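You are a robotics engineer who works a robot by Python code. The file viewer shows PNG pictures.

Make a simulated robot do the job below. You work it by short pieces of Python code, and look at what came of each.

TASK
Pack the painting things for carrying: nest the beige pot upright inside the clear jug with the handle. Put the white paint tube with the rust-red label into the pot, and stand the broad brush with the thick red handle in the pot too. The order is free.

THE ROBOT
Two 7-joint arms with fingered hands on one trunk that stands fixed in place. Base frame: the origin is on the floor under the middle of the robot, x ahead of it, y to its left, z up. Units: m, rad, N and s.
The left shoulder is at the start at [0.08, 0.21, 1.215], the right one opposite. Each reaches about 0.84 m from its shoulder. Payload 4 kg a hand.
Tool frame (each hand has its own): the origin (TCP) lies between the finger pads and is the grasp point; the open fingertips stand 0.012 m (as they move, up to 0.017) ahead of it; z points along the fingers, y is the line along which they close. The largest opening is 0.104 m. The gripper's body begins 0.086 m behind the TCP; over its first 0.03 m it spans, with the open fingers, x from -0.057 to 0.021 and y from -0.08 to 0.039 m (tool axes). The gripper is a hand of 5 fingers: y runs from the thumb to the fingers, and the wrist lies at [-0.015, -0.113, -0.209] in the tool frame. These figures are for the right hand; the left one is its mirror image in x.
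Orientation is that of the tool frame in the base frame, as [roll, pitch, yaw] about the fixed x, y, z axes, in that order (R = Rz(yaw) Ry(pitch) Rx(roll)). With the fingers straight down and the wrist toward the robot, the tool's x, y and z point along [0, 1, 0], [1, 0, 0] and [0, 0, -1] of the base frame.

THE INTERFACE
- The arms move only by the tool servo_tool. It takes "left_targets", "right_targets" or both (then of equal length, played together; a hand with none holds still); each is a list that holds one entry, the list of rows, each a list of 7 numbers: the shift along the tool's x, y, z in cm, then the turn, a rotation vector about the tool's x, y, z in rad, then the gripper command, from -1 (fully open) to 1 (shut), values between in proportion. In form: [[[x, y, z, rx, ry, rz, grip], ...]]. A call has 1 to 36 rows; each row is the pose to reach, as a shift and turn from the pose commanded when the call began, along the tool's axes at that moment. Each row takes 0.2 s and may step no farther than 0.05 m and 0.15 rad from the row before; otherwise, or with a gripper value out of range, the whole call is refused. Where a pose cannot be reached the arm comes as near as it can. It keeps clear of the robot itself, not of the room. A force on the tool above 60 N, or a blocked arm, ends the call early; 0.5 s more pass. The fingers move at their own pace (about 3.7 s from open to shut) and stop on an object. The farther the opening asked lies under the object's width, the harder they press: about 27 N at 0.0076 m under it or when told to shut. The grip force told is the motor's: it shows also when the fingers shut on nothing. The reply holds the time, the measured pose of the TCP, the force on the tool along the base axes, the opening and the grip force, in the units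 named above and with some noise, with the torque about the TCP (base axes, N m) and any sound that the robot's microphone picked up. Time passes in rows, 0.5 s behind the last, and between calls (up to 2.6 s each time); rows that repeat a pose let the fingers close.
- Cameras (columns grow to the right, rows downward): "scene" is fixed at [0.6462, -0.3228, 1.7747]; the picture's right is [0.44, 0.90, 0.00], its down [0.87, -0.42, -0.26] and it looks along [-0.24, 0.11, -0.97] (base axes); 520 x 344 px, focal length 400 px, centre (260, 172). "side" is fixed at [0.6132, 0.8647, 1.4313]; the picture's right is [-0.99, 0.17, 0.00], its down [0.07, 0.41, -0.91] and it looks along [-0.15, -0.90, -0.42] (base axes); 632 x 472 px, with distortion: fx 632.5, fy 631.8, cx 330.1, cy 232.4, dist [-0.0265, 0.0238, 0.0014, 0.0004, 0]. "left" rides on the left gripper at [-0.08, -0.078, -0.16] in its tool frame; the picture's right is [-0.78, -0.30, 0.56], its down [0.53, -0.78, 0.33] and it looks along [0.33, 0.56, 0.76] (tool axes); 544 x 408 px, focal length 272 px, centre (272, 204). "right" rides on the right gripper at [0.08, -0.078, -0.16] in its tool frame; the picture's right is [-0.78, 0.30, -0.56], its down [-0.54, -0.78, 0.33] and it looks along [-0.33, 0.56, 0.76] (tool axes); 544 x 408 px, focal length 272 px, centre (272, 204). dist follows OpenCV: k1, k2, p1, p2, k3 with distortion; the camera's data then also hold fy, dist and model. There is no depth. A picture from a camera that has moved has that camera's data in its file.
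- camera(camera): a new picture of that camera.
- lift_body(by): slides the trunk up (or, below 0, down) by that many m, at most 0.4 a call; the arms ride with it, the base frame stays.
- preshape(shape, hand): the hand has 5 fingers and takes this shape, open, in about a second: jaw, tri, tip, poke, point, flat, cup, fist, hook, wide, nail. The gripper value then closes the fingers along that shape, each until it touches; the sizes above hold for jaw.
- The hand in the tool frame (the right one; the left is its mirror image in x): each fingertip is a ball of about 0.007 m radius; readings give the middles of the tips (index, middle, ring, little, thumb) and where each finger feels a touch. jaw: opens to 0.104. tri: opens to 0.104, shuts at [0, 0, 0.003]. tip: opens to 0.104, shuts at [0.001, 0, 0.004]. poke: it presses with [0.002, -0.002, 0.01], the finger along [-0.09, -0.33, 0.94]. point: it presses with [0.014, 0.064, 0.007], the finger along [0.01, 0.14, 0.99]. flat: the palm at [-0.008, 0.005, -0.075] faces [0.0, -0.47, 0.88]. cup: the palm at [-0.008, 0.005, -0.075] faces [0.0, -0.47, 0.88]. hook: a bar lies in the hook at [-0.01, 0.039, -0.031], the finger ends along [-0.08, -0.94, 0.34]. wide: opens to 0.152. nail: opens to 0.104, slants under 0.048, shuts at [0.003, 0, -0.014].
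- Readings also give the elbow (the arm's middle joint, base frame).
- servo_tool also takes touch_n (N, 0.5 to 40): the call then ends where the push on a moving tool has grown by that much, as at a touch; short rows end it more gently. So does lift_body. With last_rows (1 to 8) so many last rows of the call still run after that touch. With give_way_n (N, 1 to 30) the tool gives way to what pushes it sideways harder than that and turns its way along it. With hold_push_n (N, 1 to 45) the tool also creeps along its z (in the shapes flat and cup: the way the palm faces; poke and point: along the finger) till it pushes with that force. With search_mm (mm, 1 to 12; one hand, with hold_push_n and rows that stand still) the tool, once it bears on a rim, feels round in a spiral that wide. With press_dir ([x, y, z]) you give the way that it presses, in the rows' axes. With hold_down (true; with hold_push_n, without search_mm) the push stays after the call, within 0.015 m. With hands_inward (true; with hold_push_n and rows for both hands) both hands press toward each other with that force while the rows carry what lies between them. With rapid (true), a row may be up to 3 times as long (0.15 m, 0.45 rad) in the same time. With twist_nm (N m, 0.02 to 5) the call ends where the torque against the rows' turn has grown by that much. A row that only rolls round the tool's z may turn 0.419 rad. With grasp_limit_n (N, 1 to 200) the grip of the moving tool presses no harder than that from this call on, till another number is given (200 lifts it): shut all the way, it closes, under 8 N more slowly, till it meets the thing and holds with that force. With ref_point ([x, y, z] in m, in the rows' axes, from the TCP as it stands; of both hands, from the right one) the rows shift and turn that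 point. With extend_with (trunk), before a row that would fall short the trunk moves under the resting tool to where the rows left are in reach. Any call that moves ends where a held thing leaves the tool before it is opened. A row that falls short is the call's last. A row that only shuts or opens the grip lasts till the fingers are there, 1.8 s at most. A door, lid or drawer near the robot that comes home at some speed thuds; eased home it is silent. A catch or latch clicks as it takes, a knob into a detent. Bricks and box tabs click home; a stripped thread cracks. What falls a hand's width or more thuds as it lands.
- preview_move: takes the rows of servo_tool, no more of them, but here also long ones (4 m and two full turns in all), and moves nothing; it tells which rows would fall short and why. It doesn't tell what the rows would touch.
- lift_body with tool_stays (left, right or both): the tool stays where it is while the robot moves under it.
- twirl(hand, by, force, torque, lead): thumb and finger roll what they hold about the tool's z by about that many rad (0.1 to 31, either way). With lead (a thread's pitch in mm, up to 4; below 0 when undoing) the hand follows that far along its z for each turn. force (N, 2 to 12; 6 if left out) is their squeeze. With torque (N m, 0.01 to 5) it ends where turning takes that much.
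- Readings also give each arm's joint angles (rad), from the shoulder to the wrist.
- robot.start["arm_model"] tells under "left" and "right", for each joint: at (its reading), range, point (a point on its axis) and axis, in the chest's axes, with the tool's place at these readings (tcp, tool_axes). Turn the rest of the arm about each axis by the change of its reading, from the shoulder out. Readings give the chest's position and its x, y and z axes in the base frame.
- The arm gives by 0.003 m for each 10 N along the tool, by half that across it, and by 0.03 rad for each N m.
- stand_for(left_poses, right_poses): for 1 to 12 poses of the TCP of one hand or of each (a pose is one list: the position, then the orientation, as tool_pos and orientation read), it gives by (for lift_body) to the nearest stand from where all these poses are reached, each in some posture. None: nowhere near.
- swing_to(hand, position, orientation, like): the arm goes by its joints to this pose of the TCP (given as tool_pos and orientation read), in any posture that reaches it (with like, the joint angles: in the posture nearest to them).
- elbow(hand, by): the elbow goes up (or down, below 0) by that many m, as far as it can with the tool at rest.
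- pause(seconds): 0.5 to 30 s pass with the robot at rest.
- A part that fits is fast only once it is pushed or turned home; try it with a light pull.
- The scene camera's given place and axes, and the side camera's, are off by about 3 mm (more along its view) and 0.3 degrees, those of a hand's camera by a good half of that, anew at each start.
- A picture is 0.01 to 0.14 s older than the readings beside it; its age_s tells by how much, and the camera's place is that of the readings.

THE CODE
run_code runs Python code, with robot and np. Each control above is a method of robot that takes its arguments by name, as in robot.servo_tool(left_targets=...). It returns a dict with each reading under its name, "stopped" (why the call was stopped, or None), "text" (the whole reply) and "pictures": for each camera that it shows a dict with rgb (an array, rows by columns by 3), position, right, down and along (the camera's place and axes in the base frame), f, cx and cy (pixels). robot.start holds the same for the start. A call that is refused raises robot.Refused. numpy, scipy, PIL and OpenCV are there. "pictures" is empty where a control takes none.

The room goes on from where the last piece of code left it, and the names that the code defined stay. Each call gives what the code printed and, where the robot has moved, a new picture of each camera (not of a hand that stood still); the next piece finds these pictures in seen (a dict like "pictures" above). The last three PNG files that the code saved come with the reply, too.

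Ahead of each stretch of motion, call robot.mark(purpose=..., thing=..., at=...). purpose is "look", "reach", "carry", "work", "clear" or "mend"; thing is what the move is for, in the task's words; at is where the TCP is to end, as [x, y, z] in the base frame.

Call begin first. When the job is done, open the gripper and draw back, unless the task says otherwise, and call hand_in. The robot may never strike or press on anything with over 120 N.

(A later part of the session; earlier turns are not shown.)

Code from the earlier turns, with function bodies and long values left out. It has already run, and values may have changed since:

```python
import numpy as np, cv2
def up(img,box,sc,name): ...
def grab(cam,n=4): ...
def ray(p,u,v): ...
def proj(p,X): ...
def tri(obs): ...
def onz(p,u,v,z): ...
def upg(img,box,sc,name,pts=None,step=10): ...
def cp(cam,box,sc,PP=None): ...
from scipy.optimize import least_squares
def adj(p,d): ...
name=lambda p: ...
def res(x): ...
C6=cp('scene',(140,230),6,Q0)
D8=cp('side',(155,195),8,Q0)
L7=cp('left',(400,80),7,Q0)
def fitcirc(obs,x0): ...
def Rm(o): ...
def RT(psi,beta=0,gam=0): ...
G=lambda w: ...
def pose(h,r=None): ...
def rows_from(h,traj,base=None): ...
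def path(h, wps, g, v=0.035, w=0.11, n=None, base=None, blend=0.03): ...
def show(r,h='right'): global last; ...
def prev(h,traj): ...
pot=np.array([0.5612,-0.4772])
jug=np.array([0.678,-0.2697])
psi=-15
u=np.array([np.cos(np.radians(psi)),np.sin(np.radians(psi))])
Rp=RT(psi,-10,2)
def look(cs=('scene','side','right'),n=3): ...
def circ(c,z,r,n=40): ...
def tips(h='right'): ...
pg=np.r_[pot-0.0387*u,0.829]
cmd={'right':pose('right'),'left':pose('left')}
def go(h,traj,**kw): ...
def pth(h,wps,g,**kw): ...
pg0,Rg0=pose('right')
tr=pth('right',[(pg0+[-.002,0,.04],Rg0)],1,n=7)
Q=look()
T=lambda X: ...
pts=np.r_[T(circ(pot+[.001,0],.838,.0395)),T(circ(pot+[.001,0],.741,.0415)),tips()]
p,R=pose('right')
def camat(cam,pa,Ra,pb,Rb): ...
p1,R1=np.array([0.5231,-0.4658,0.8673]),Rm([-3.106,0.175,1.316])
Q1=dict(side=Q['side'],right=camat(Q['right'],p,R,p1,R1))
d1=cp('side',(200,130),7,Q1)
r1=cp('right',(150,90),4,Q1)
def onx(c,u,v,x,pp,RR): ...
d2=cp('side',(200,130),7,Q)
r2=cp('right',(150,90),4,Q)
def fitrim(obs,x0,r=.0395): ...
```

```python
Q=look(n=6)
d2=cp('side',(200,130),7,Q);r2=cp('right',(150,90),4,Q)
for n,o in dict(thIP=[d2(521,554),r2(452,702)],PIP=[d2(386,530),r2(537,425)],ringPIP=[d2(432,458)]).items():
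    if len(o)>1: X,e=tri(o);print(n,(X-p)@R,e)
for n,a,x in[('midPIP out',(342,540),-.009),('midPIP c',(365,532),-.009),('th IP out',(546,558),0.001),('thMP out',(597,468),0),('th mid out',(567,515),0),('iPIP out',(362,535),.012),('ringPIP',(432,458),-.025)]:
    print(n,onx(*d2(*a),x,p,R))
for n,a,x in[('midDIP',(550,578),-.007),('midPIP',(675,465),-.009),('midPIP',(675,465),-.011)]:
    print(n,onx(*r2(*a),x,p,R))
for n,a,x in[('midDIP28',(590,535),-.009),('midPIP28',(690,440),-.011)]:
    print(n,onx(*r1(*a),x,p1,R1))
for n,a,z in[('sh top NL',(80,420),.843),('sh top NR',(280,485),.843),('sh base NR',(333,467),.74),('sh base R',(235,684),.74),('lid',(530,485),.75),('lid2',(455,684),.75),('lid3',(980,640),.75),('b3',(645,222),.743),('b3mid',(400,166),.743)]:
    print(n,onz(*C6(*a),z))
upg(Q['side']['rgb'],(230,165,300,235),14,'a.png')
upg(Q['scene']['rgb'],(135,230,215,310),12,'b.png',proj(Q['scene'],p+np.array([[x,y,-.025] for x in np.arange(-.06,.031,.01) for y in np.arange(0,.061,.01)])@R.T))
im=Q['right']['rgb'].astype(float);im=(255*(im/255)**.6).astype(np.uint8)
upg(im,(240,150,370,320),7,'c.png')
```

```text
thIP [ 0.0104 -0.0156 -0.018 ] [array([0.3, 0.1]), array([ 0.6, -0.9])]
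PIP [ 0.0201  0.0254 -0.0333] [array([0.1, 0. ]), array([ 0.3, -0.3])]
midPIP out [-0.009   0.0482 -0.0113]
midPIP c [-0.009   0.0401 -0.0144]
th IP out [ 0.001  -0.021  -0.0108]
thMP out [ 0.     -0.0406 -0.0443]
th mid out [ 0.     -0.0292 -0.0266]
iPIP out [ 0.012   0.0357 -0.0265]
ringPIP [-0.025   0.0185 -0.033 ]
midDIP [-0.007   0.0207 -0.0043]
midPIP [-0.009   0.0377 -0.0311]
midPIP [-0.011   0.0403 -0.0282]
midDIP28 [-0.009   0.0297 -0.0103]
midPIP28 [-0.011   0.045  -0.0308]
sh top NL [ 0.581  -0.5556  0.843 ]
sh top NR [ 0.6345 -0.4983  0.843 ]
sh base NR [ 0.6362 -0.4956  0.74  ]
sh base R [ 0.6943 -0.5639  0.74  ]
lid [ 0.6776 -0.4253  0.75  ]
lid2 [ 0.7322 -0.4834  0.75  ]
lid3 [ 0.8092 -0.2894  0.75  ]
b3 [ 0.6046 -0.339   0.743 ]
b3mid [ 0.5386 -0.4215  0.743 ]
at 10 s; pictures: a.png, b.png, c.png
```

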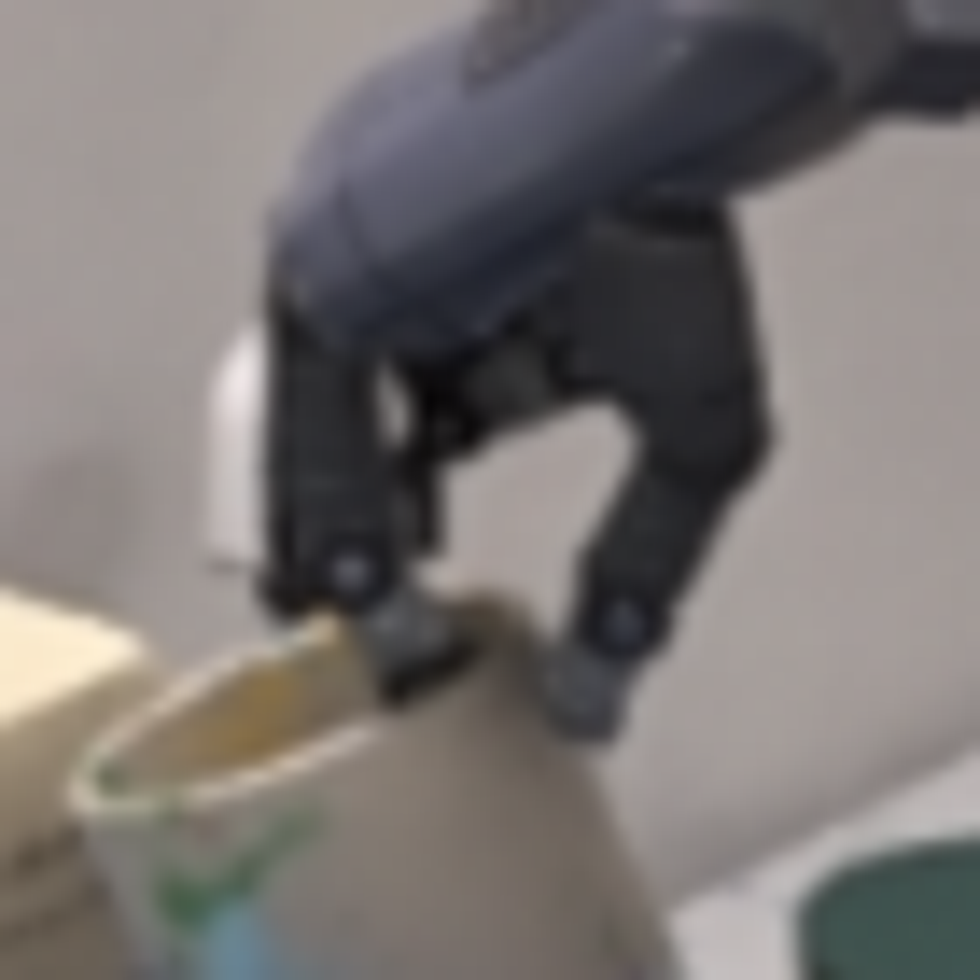

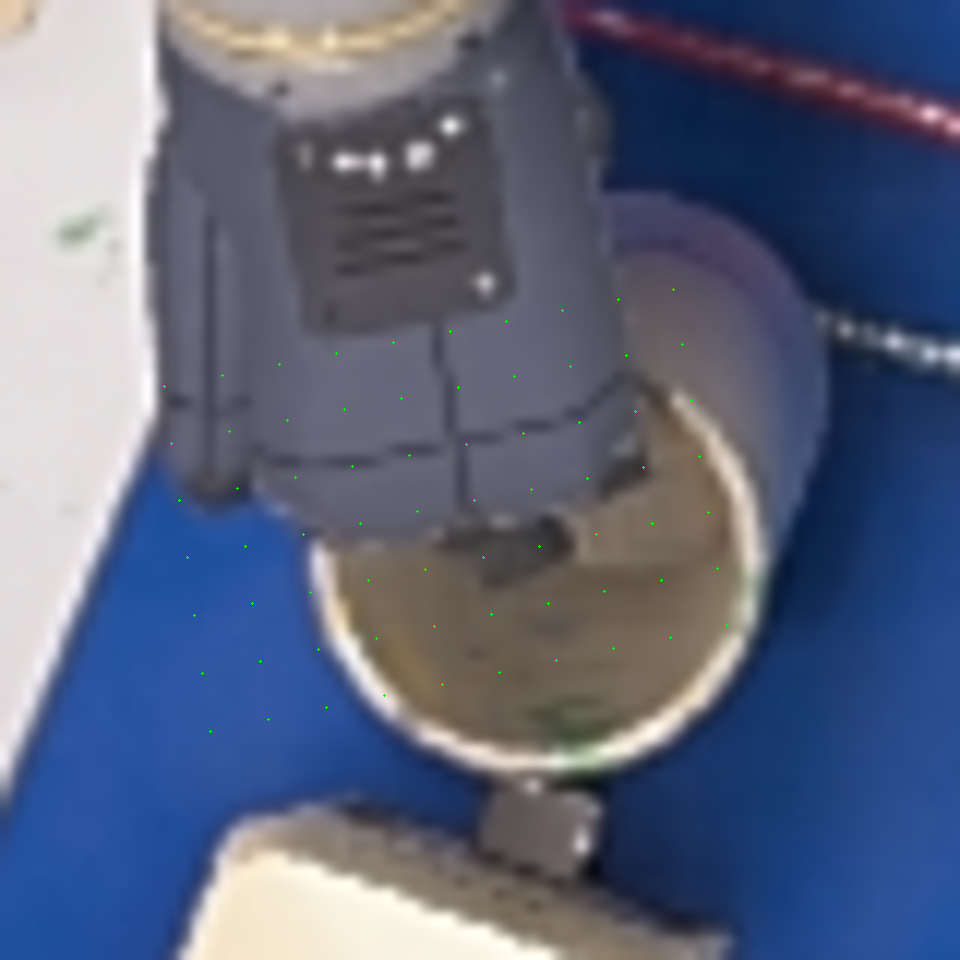

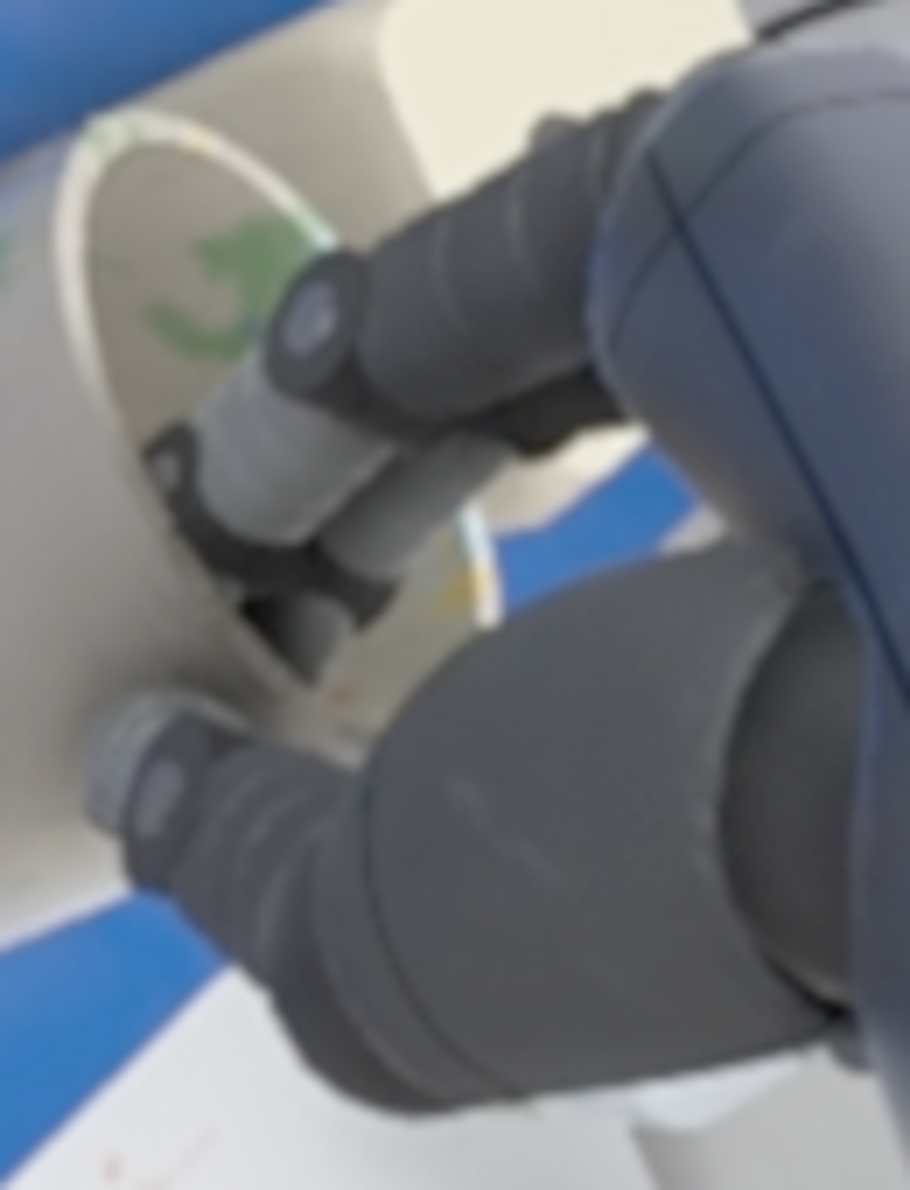

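```python
pc,Rc=cmd['right']
a=np.array([np.cos(np.radians(-19)),np.sin(np.radians(-19)),0])
c=np.array([.618,-.415,.740]);e=c+.039*a
rad=.1198;th0=np.arctan2(.0436,.1116);th1=np.arccos(.0885/rad)
arc=lambda th:e-a*rad*np.sin(th)+[0,0,rad*np.cos(th)]
print(arc(th0),arc(th1),np.degrees(th1-th0))
robot.mark(purpose='mend',thing='beige pot',at=[float(v) for v in arc(th1)])
tr=pth('right',[(pc+[.03,.045,.008],Rc),(arc(th0)+[0,0,.018],Rc),(arc(th0),Rc)],1,n=11,blend=.012)
tr+=[(arc(t),Rc,1) for t in th0+(th1-th0)*np.array([.15,.35,.55,.75,.9,1])]
pe=arc(th1)
tr+=[(pe,Rc,1),(pe,Rc,G(.018))]
Ri=RT(psi,-9,18)
u3=np.r_[u,0]
pin=np.r_[c[:2],.817]-.016*u3
tr+=path('right',[(pe+[0,0,.036],Rc),(pin+[0,0,.043],Ri)],lambda i,n:G(.018) if i<4 else G(.002),n=9,base=(pe,Rc),blend=.008)
r=go('right',tr)
Q=look()
pts=np.r_[circ(c,.838,.0395),tips()]
upg(Q['side']['rgb'],(170,140,310,290),7,'a.png',proj(Q['side'],pts))
upg(Q['right']['rgb'],(150,90,420,340),4,'b.png',proj(Q['right'],pts))
```

```text
[ 0.6137 -0.4135  0.8516] [ 0.5785 -0.4014  0.8285] 21.036910052612093
time_s: 16.2
right_tool_pos: [0.6022, -0.4089, 0.8594]
right_orientation: [-2.826, 0.153, 1.355]
right_wrist_force: [0.3, 0.5, 0.5]
right_ft_torque: [-0.02, -0.03, 0.0]
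right_width: 0.0
right_gripper_force: 15.8
right_shape: tri
right_fingertips: [[0.0092, 0.0027, 0.0039], [-0.0083, 0.0039, 0.0039], [-0.0245, -0.0075, -0.0566], [-0.0361, -0.0093, -0.0615], [0.0002, -0.0075, 0.0034]]
right_joint angles: [0.621, 0.979, -0.686, 0.888, 0.375, -1.403, 0.093]
right_elbow: [0.2679, -0.3605, 1.0377]
right joints allow a turn about the tool's z of: [1.222, -0.873]
chest position: [0.0047, -0.0023, 1.2156]
stopped: None
at 16 s; pictures: scene, right, side, a.png, b.png
```

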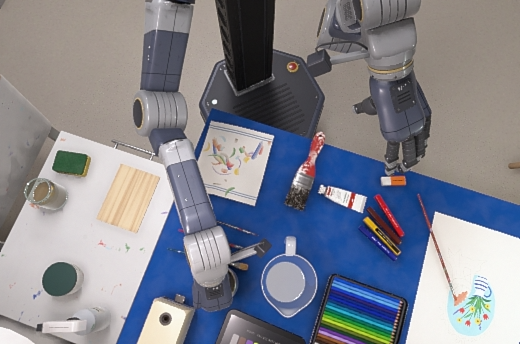

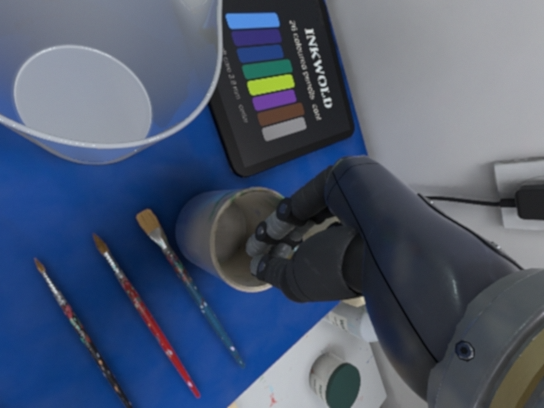

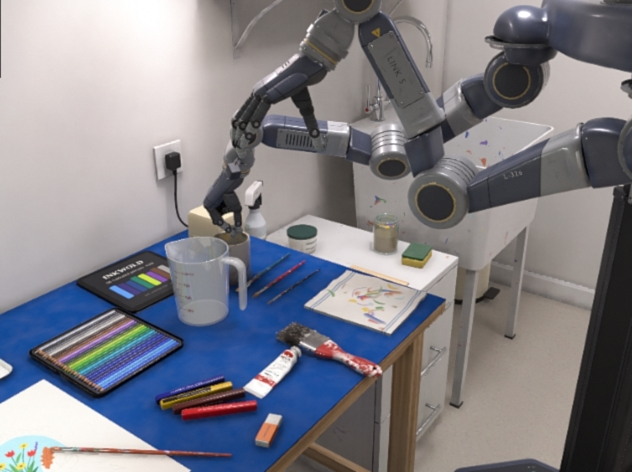

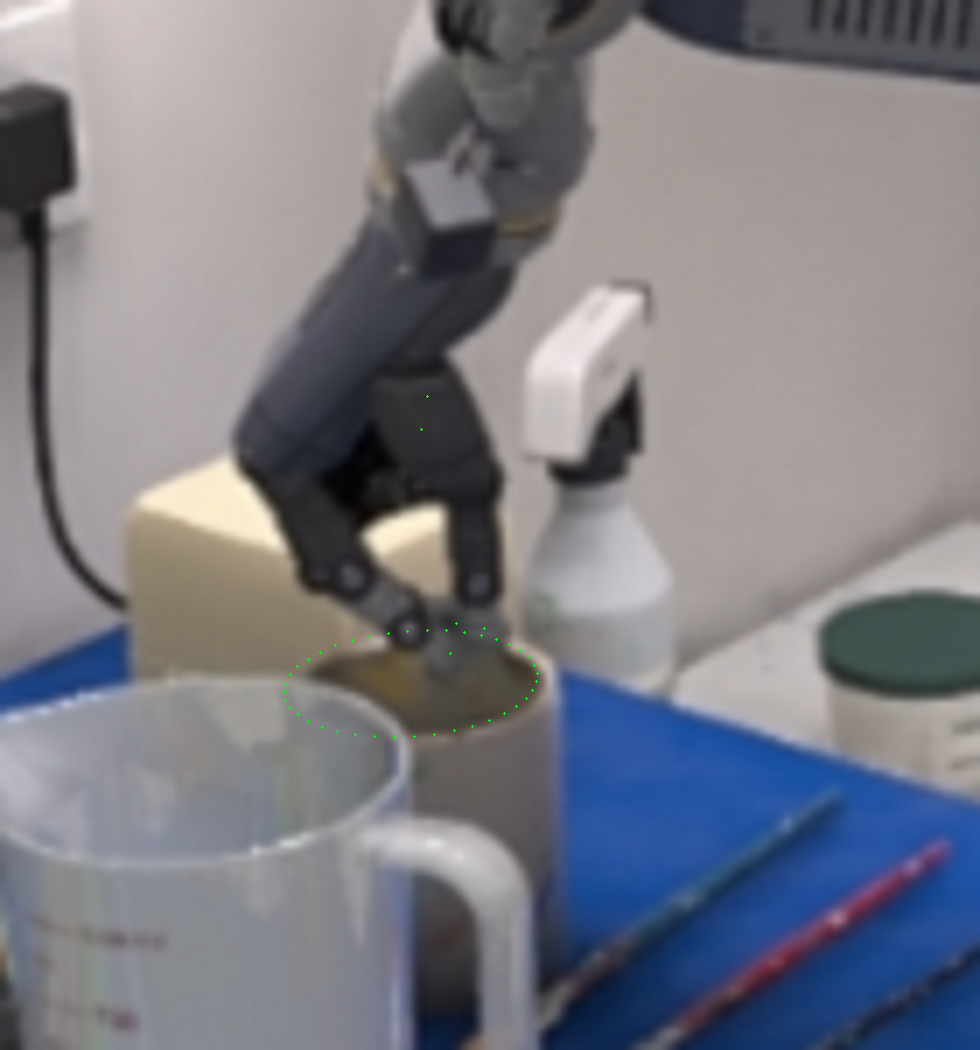

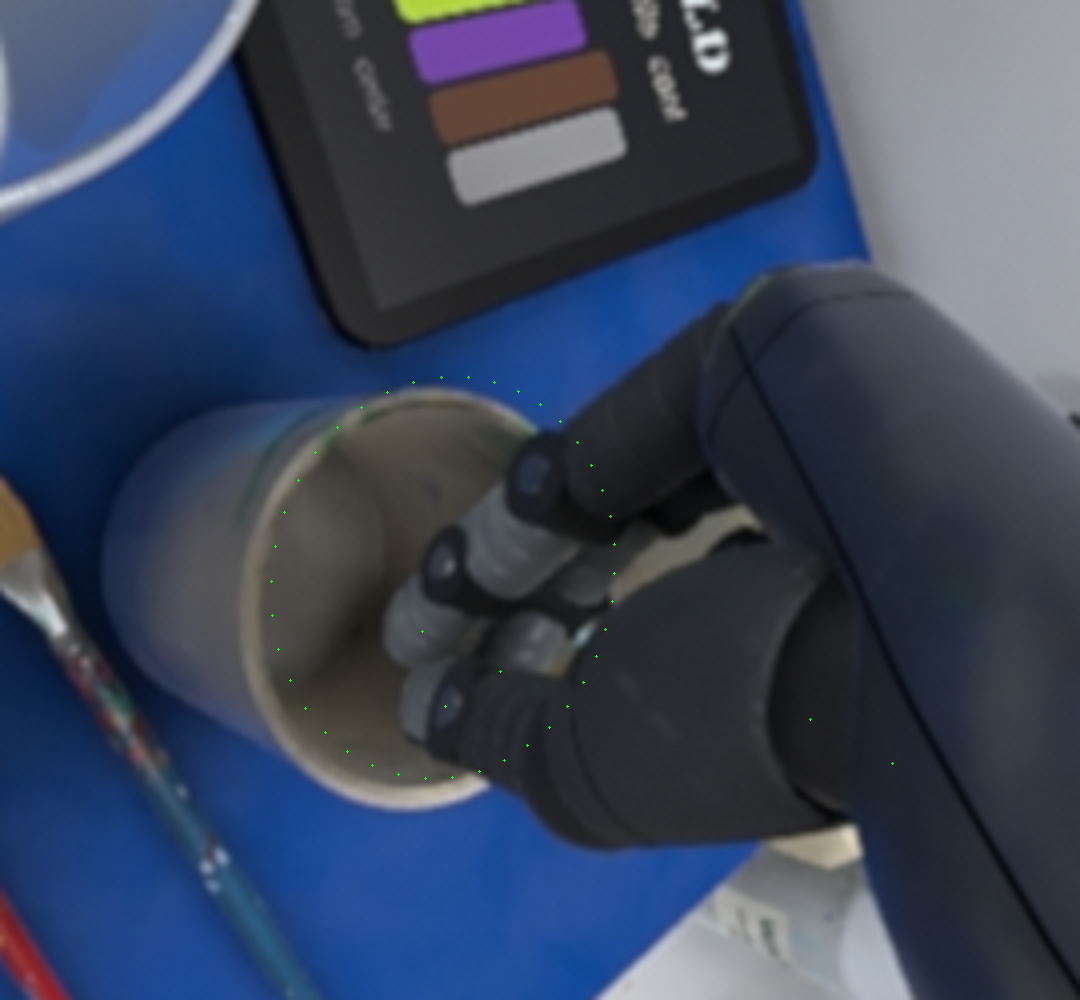

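```python
p,R=pose('right')
d2=cp('side',(170,140),7,Q);r2=cp('right',(150,90),4,Q)
x,e_=fitcirc([d2(549,680),d2(440,733),d2(500,720),d2(350,645),d2(308,672),r2(250,610),r2(430,395),r2(500,412),r2(410,800),r2(310,760),r2(290,475),r2(470,787),r2(585,635),r2(360,415)],[.615,-.41,.838,.04]);print(x,e_)
pot2=x[:2]
for n,o in dict(thIP=[d2(478,582),r2(448,707)],PIP=[d2(352,577),r2(533,477)],DIP=[d2(407,630),r2(442,567)]).items():
    X,e_=tri(o);print(n,(X-p)@R,(X-p)@RT(psi),e_)
for n,a_,x in[('midPIP out',(298,572),-.009),('th IP out',(502,578),0.001),('thMP out',(503,482),0),('th mid out',(500,530),0),('knuckle',(232,440),.012),('knuckle',(232,440),-.01)]:
    X=onx(*d2(*a_),x,p,R);print(n,X,RT(psi).T@R@X)
Rq=lambda a,b:(Q['right'],a,b)
print(fitcirc([Rq(2,119),Rq(50,138),Rq(100,146),Rq(150,140),Rq(190,118),Rq(215,80),Rq(221,40),C6(730,310),C6(1061,310),C6(785,188),C6(1010,192),C6(770,420),C6(1020,420),D8(584,425),D8(300,547),D8(400,335),L7(91,420),L7(768,335),L7(360,628)],[.67,-.27,.88,.06]))
print(fitcirc([Rq(14,88),Rq(72,45),Rq(152,112),Rq(120,62),Rq(30,58),C6(756,312),C6(991,312),C6(873,190),C6(873,433),D8(430,835),L7(450,490)],[.67,-.27,.745,.05]))
pin=np.r_[pot2,.817]-.014*u3
prev('right',[(pin,Ri,1),(pin+[0,0,.17],Ri,1),(np.r_[jug,.987]-.014*u3,Ri,1),(np.r_[jug,.82]-.014*u3,Ri,1)])
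```

```text
[ 0.6129 -0.4102  0.8403  0.0386] [-0.2  0.2  0.4  0.6  0.5 -0.6  0.  -0.2  0.4 -0.1  0.1  0.4 -1.1 -0.2]
thIP [ 0.0103 -0.0167 -0.0185] [ 0.0132 -0.0108 -0.021 ] [array([ 0. , -0.1]), array([ 0., -0.])]
PIP [ 0.0179  0.0162 -0.0353] [ 0.0232  0.0253 -0.0254] [array([0.3, 0. ]), array([ 0.5, -0.8])]
DIP [ 0.0166  0.0079 -0.0117] [ 0.0182  0.0104 -0.0061] [array([ 0.4, -0. ]), array([ 0.6, -1.2])]
midPIP out [-0.009   0.0443 -0.028 ] [-0.0046  0.051  -0.0141]
th IP out [ 0.001  -0.0206 -0.0126] [ 0.0031 -0.0159 -0.018 ]
thMP out [ 0.     -0.0342 -0.0443] [ 0.0072 -0.0191 -0.0521]
th mid out [ 0.     -0.0265 -0.0285] [ 0.0046 -0.0166 -0.0349]
knuckle [ 0.012   0.0343 -0.0884] [ 0.0258  0.0589 -0.0707]
knuckle [-0.01    0.0443 -0.0777] [ 0.0023  0.0662 -0.0609]
(array([ 0.678 , -0.2696,  0.8843,  0.0586]), array([-0.6, -0.2,  0. ,  0.1,  0. ,  0.1,  0.8,  0.9,  0.1, -0.1,  0.4,
       -0.1, -2. , -0.6, -0.1, -0.3,  1.5, -0.5,  0.5]))
(array([ 0.6782, -0.2701,  0.7421,  0.0484]), array([-0.4, -0.1,  0.2, -0.5, -0.4, -0.4,  0.8,  0.4, -0.2, -0. ,  0.6]))
every row is in reach
right fingertips at the last pose, as now bent (base frame): [[0.668, -0.26, 0.815], [0.665, -0.277, 0.817], [0.672, -0.286, 0.879], [0.67, -0.296, 0.887], [0.657, -0.266, 0.82]]
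at 16 s; pictures: scene, side
```

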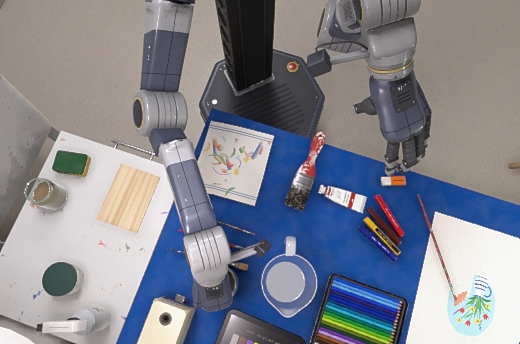

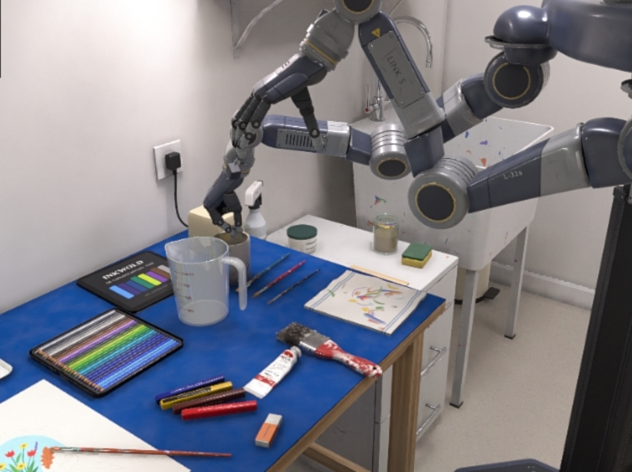

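```python
Ri=RT(psi,-9,14);xh=RT(psi)[:,0]
pin=np.r_[pot2,.814]-.0148*u3+.001*xh
robot.mark(purpose='reach',thing='beige pot',at=[float(v) for v in pin])
tr=pth('right',[(pin+[0,0,.026],Ri),(pin,Ri)],G(.002),n=8,blend=.008)
r=go('right',tr,touch_n=5)
if not r['stopped']:
    r=go('right',[(pin,Ri,G(.018))]*4)
Q=look()
pts=np.r_[circ(pot2,.840,.0386),tips()]
upg(Q['side']['rgb'],(170,140,310,290),7,'a.png',proj(Q['side'],pts))
upg(Q['right']['rgb'],(150,90,420,340),4,'b.png',proj(Q['right'],pts))
```

```text
time_s: 18.7
right_tool_pos: [0.5974, -0.4052, 0.8152]
right_orientation: [-2.889, 0.157, 1.345]
right_wrist_force: [0.9, -0.3, 0.4]
right_ft_torque: [0.01, 0.03, -0.02]
right_width: 0.0
right_gripper_force: 3.2
right_shape: tri
right_fingertips: [[0.0092, 0.0027, 0.0039], [-0.0085, 0.0027, 0.0042], [-0.0249, -0.0061, -0.0613], [-0.0373, -0.0072, -0.0661], [-0.0003, -0.0064, 0.0022]]
right_touch: [-, -, -, -, [0.0034, -0.0244, -0.018]]
right_joint angles: [0.646, 0.86, -0.707, 0.932, 0.312, -1.272, 0.12]
right_elbow: [0.2467, -0.3523, 1.0105]
right joints allow a turn about the tool's z of: [1.222, -1.047]
chest position: [0.0047, -0.0024, 1.2157]
stopped: None
time_s: 22.2
right_tool_pos: [0.5965, -0.4057, 0.8163]
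right_orientation: [-2.884, 0.153, 1.348]
right_wrist_force: [-2.2, 0.6, 2.8]
right_mean force: [-0.77, -0.25, 1.34]
right_ft_torque: [0.18, 0.23, 0.04]
right_width: 0.012
right_gripper_force: 0.1
right_shape: tri
right_fingertips: [[0.0101, 0.017, 0.0046], [-0.0089, 0.0111, 0.0025], [-0.0248, -0.0067, -0.0549], [-0.036, -0.008, -0.0628], [0.002, 0.0005, -0.0024]]
right_touch: [[0.0169, 0.039, -0.0365], [-0.011, 0.0479, -0.0353], -, -, [0.0042, -0.0212, -0.0179]]
right_joint angles: [0.644, 0.867, -0.703, 0.925, 0.319, -1.278, 0.115]
right_elbow: [0.2477, -0.351, 1.009]
right joints allow a turn about the tool's z of: [1.222, -1.047]
chest position: [0.0023, -0.0003, 1.2151]
stopped: None
at 22 s; pictures: scene, right, side, a.png, b.png
```

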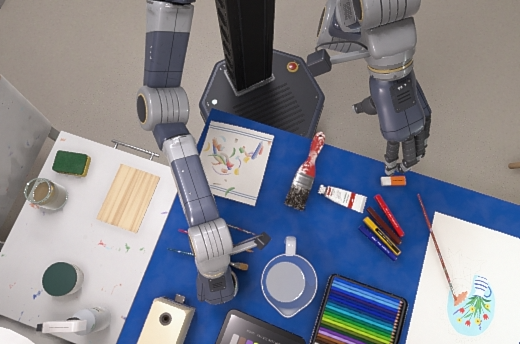

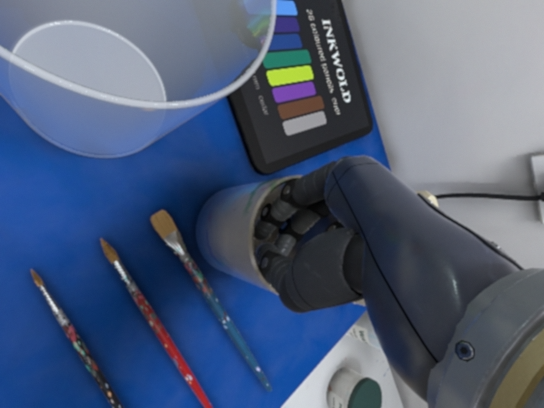

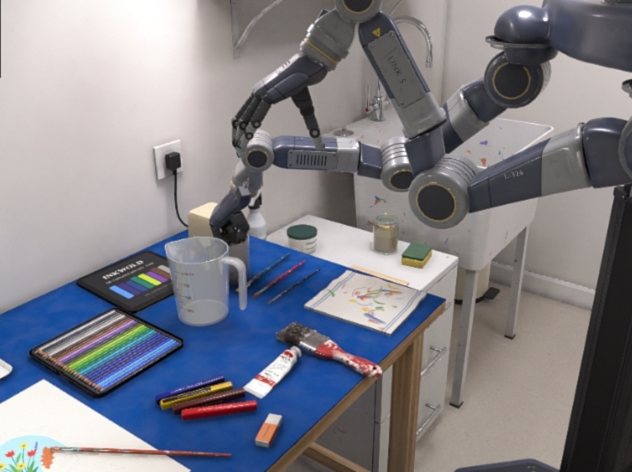

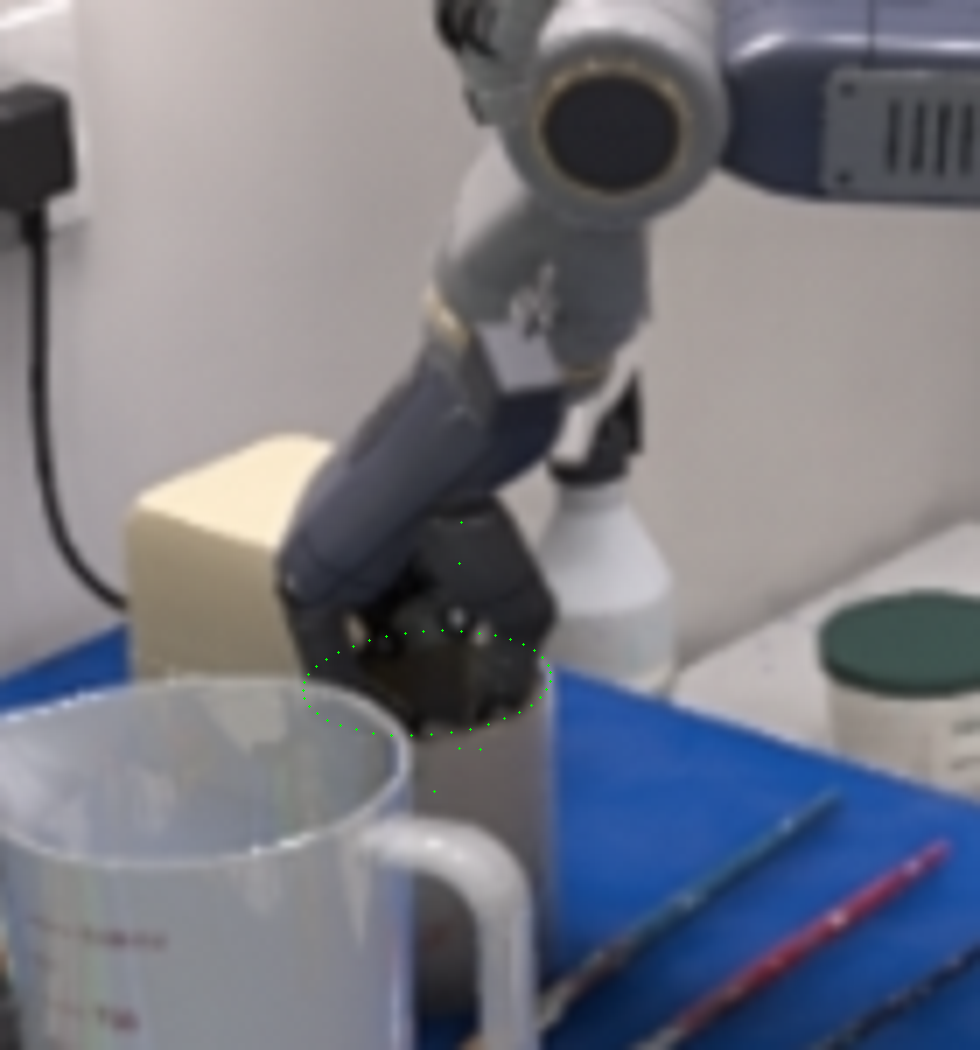

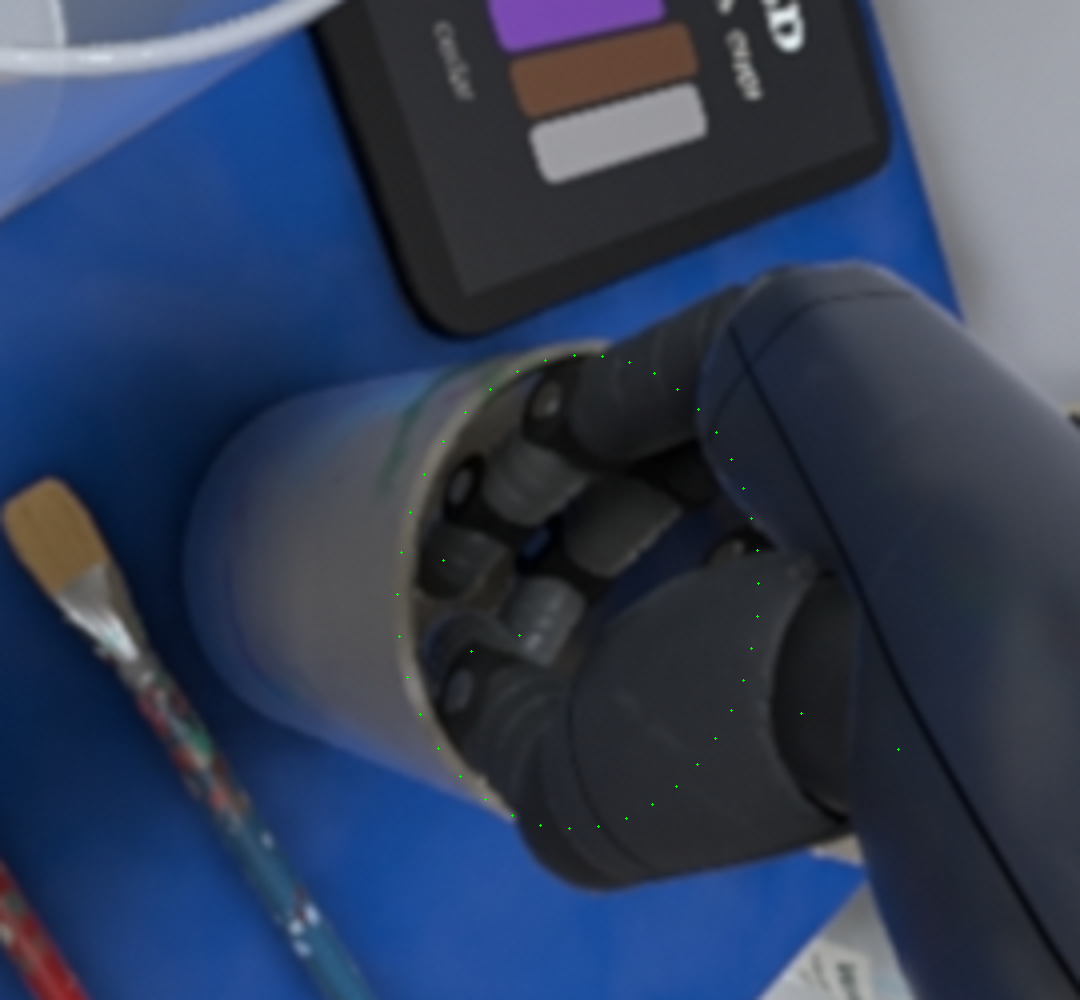

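```python
pg0,Rg0=pose('right')
robot.mark(purpose='carry',thing='beige pot',at=[0.662,-0.265,0.818])
tr=pth('right',[(pin+[0,0,.03],Ri)],G(.018),n=5)
r=go('right',tr)
Q=look()
p,R=pose('right')
T=lambda X:(X-pg0)@Rg0@R.T+p
pts=np.r_[T(circ(pot2+[.001,0],.840,.0386)),T(circ(pot2+[.001,0],.742,.040)),tips()]
upg(Q['side']['rgb'],(170,140,310,290),7,'a.png',proj(Q['side'],pts))
upg(Q['right']['rgb'],(150,90,420,340),4,'b.png',proj(Q['right'],pts))
```

```text
time_s: 23.7
right_tool_pos: [0.5976, -0.4059, 0.8437]
right_orientation: [-2.888, 0.156, 1.345]
right_wrist_force: [-0.2, -1.4, -1.8]
right_ft_torque: [0.02, 0.08, 0.02]
right_width: 0.0122
right_gripper_force: 0.1
right_shape: tri
right_fingertips: [[0.008, 0.016, 0.0045], [-0.0089, 0.0111, 0.0025], [-0.0248, -0.0067, -0.0549], [-0.036, -0.008, -0.0628], [0.0031, 0.0002, -0.0018]]
right_touch: [-, [-0.0106, 0.0479, -0.0361], -, -, [0.0048, -0.019, -0.016]]
right_joint angles: [0.663, 0.899, -0.723, 0.988, 0.342, -1.349, 0.131]
right_elbow: [0.2458, -0.3586, 1.016]
right joints allow a turn about the tool's z of: [1.396, -1.047]
chest position: [0.0044, -0.0015, 1.2143]
stopped: None
at 24 s; pictures: scene, right, side, a.png, b.png
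```

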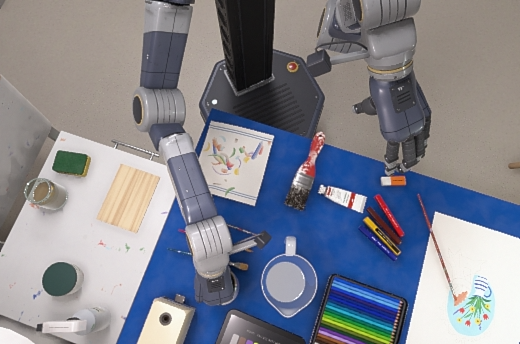

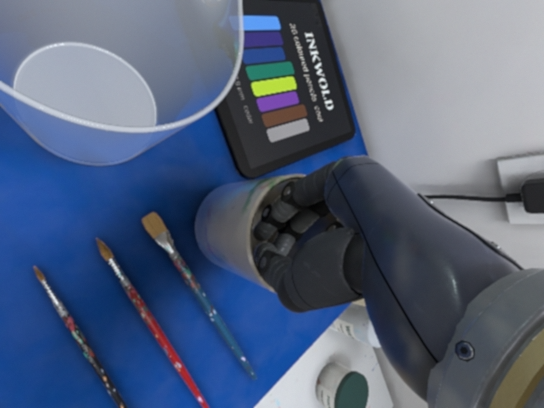

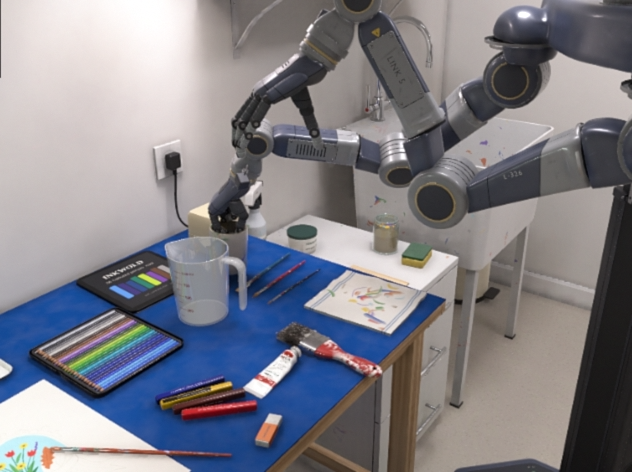

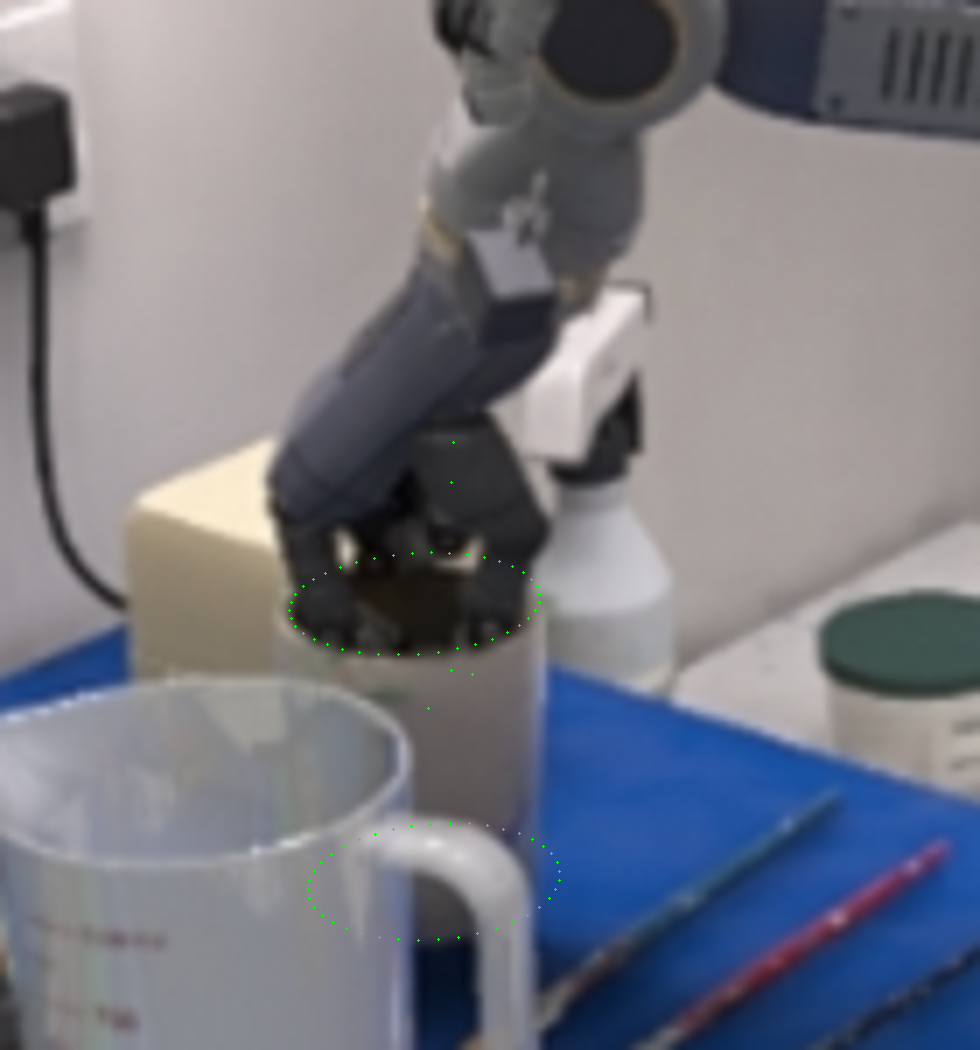

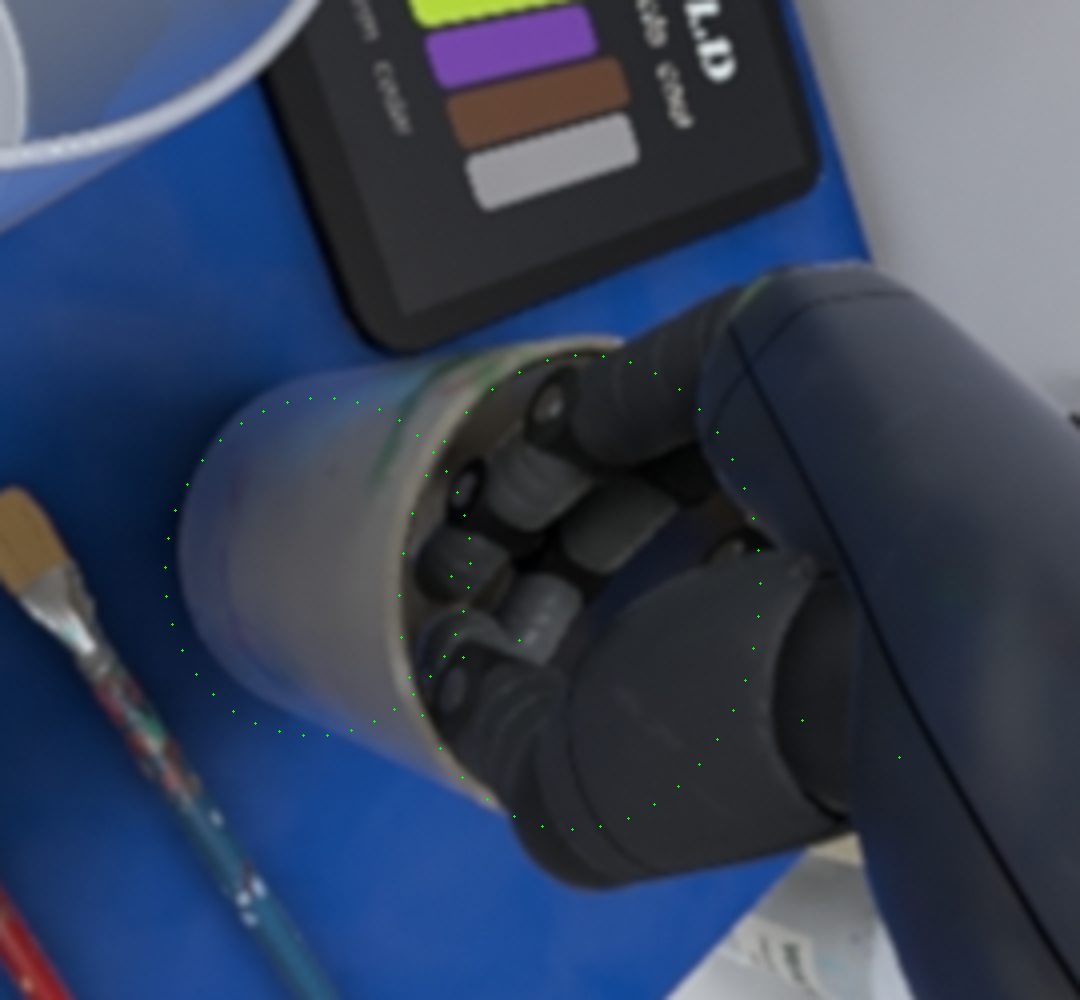

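```python
Qa=Q
r=robot.pause(seconds=1.5);show(r)
Q=look(n=4)
g0=cv2.cvtColor(Qa['right']['rgb'],cv2.COLOR_RGB2GRAY);g1=cv2.cvtColor(Q['right']['rgb'],cv2.COLOR_RGB2GRAY)
pp=np.array([[150+x/4,90+y/4] for x,y in[(450,385),(520,355),(400,440),(395,600),(460,770),(550,405),(455,690)]],np.float32)
n_,st,er=cv2.calcOpticalFlowPyrLK(g0,g1,pp,None,winSize=(15,15),maxLevel=1);print(n_-pp)
im=(255*(Q['right']['rgb']/255.)**.6).astype(np.uint8)
upg(im,(180,160,340,320),6,'b.png')
upg((255*(Q['side']['rgb']/255.)**.7).astype(np.uint8),(195,195,265,285),11,'a.png')
```

```text
time_s: 25.2
right_tool_pos: [0.5979, -0.4049, 0.8455]
right_orientation: [-2.89, 0.156, 1.345]
right_wrist_force: [-0.4, 0.4, 0.2]
right_mean force: [0.15, 0.03, -1.68]
right_ft_torque: [0.04, 0.02, -0.01]
right_width: 0.0216
right_gripper_force: 0.0
right_shape: tri
right_fingertips: [[0.008, 0.016, 0.0045], [-0.0089, 0.0186, 0.0048], [-0.0248, -0.0067, -0.0549], [-0.036, -0.008, -0.0628], [0.0013, -0.0207, 0.0039]]
right_joint angles: [0.663, 0.901, -0.723, 0.988, 0.342, -1.347, 0.131]
right_elbow: [0.2505, -0.3617, 1.0177]
chest position: [0.0041, -0.0013, 1.2143]
[[ -0.1812 -14.4727]
 [  0.4403 -13.5403]
 [  2.8667 -20.3995]
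 [ 32.0637 -35.4999]
 [ 17.4627 -23.9413]
 [-12.5899  15.082 ]
 [  7.1351  -4.9286]]
at 25 s; pictures: scene, right, side, b.png, a.png
```

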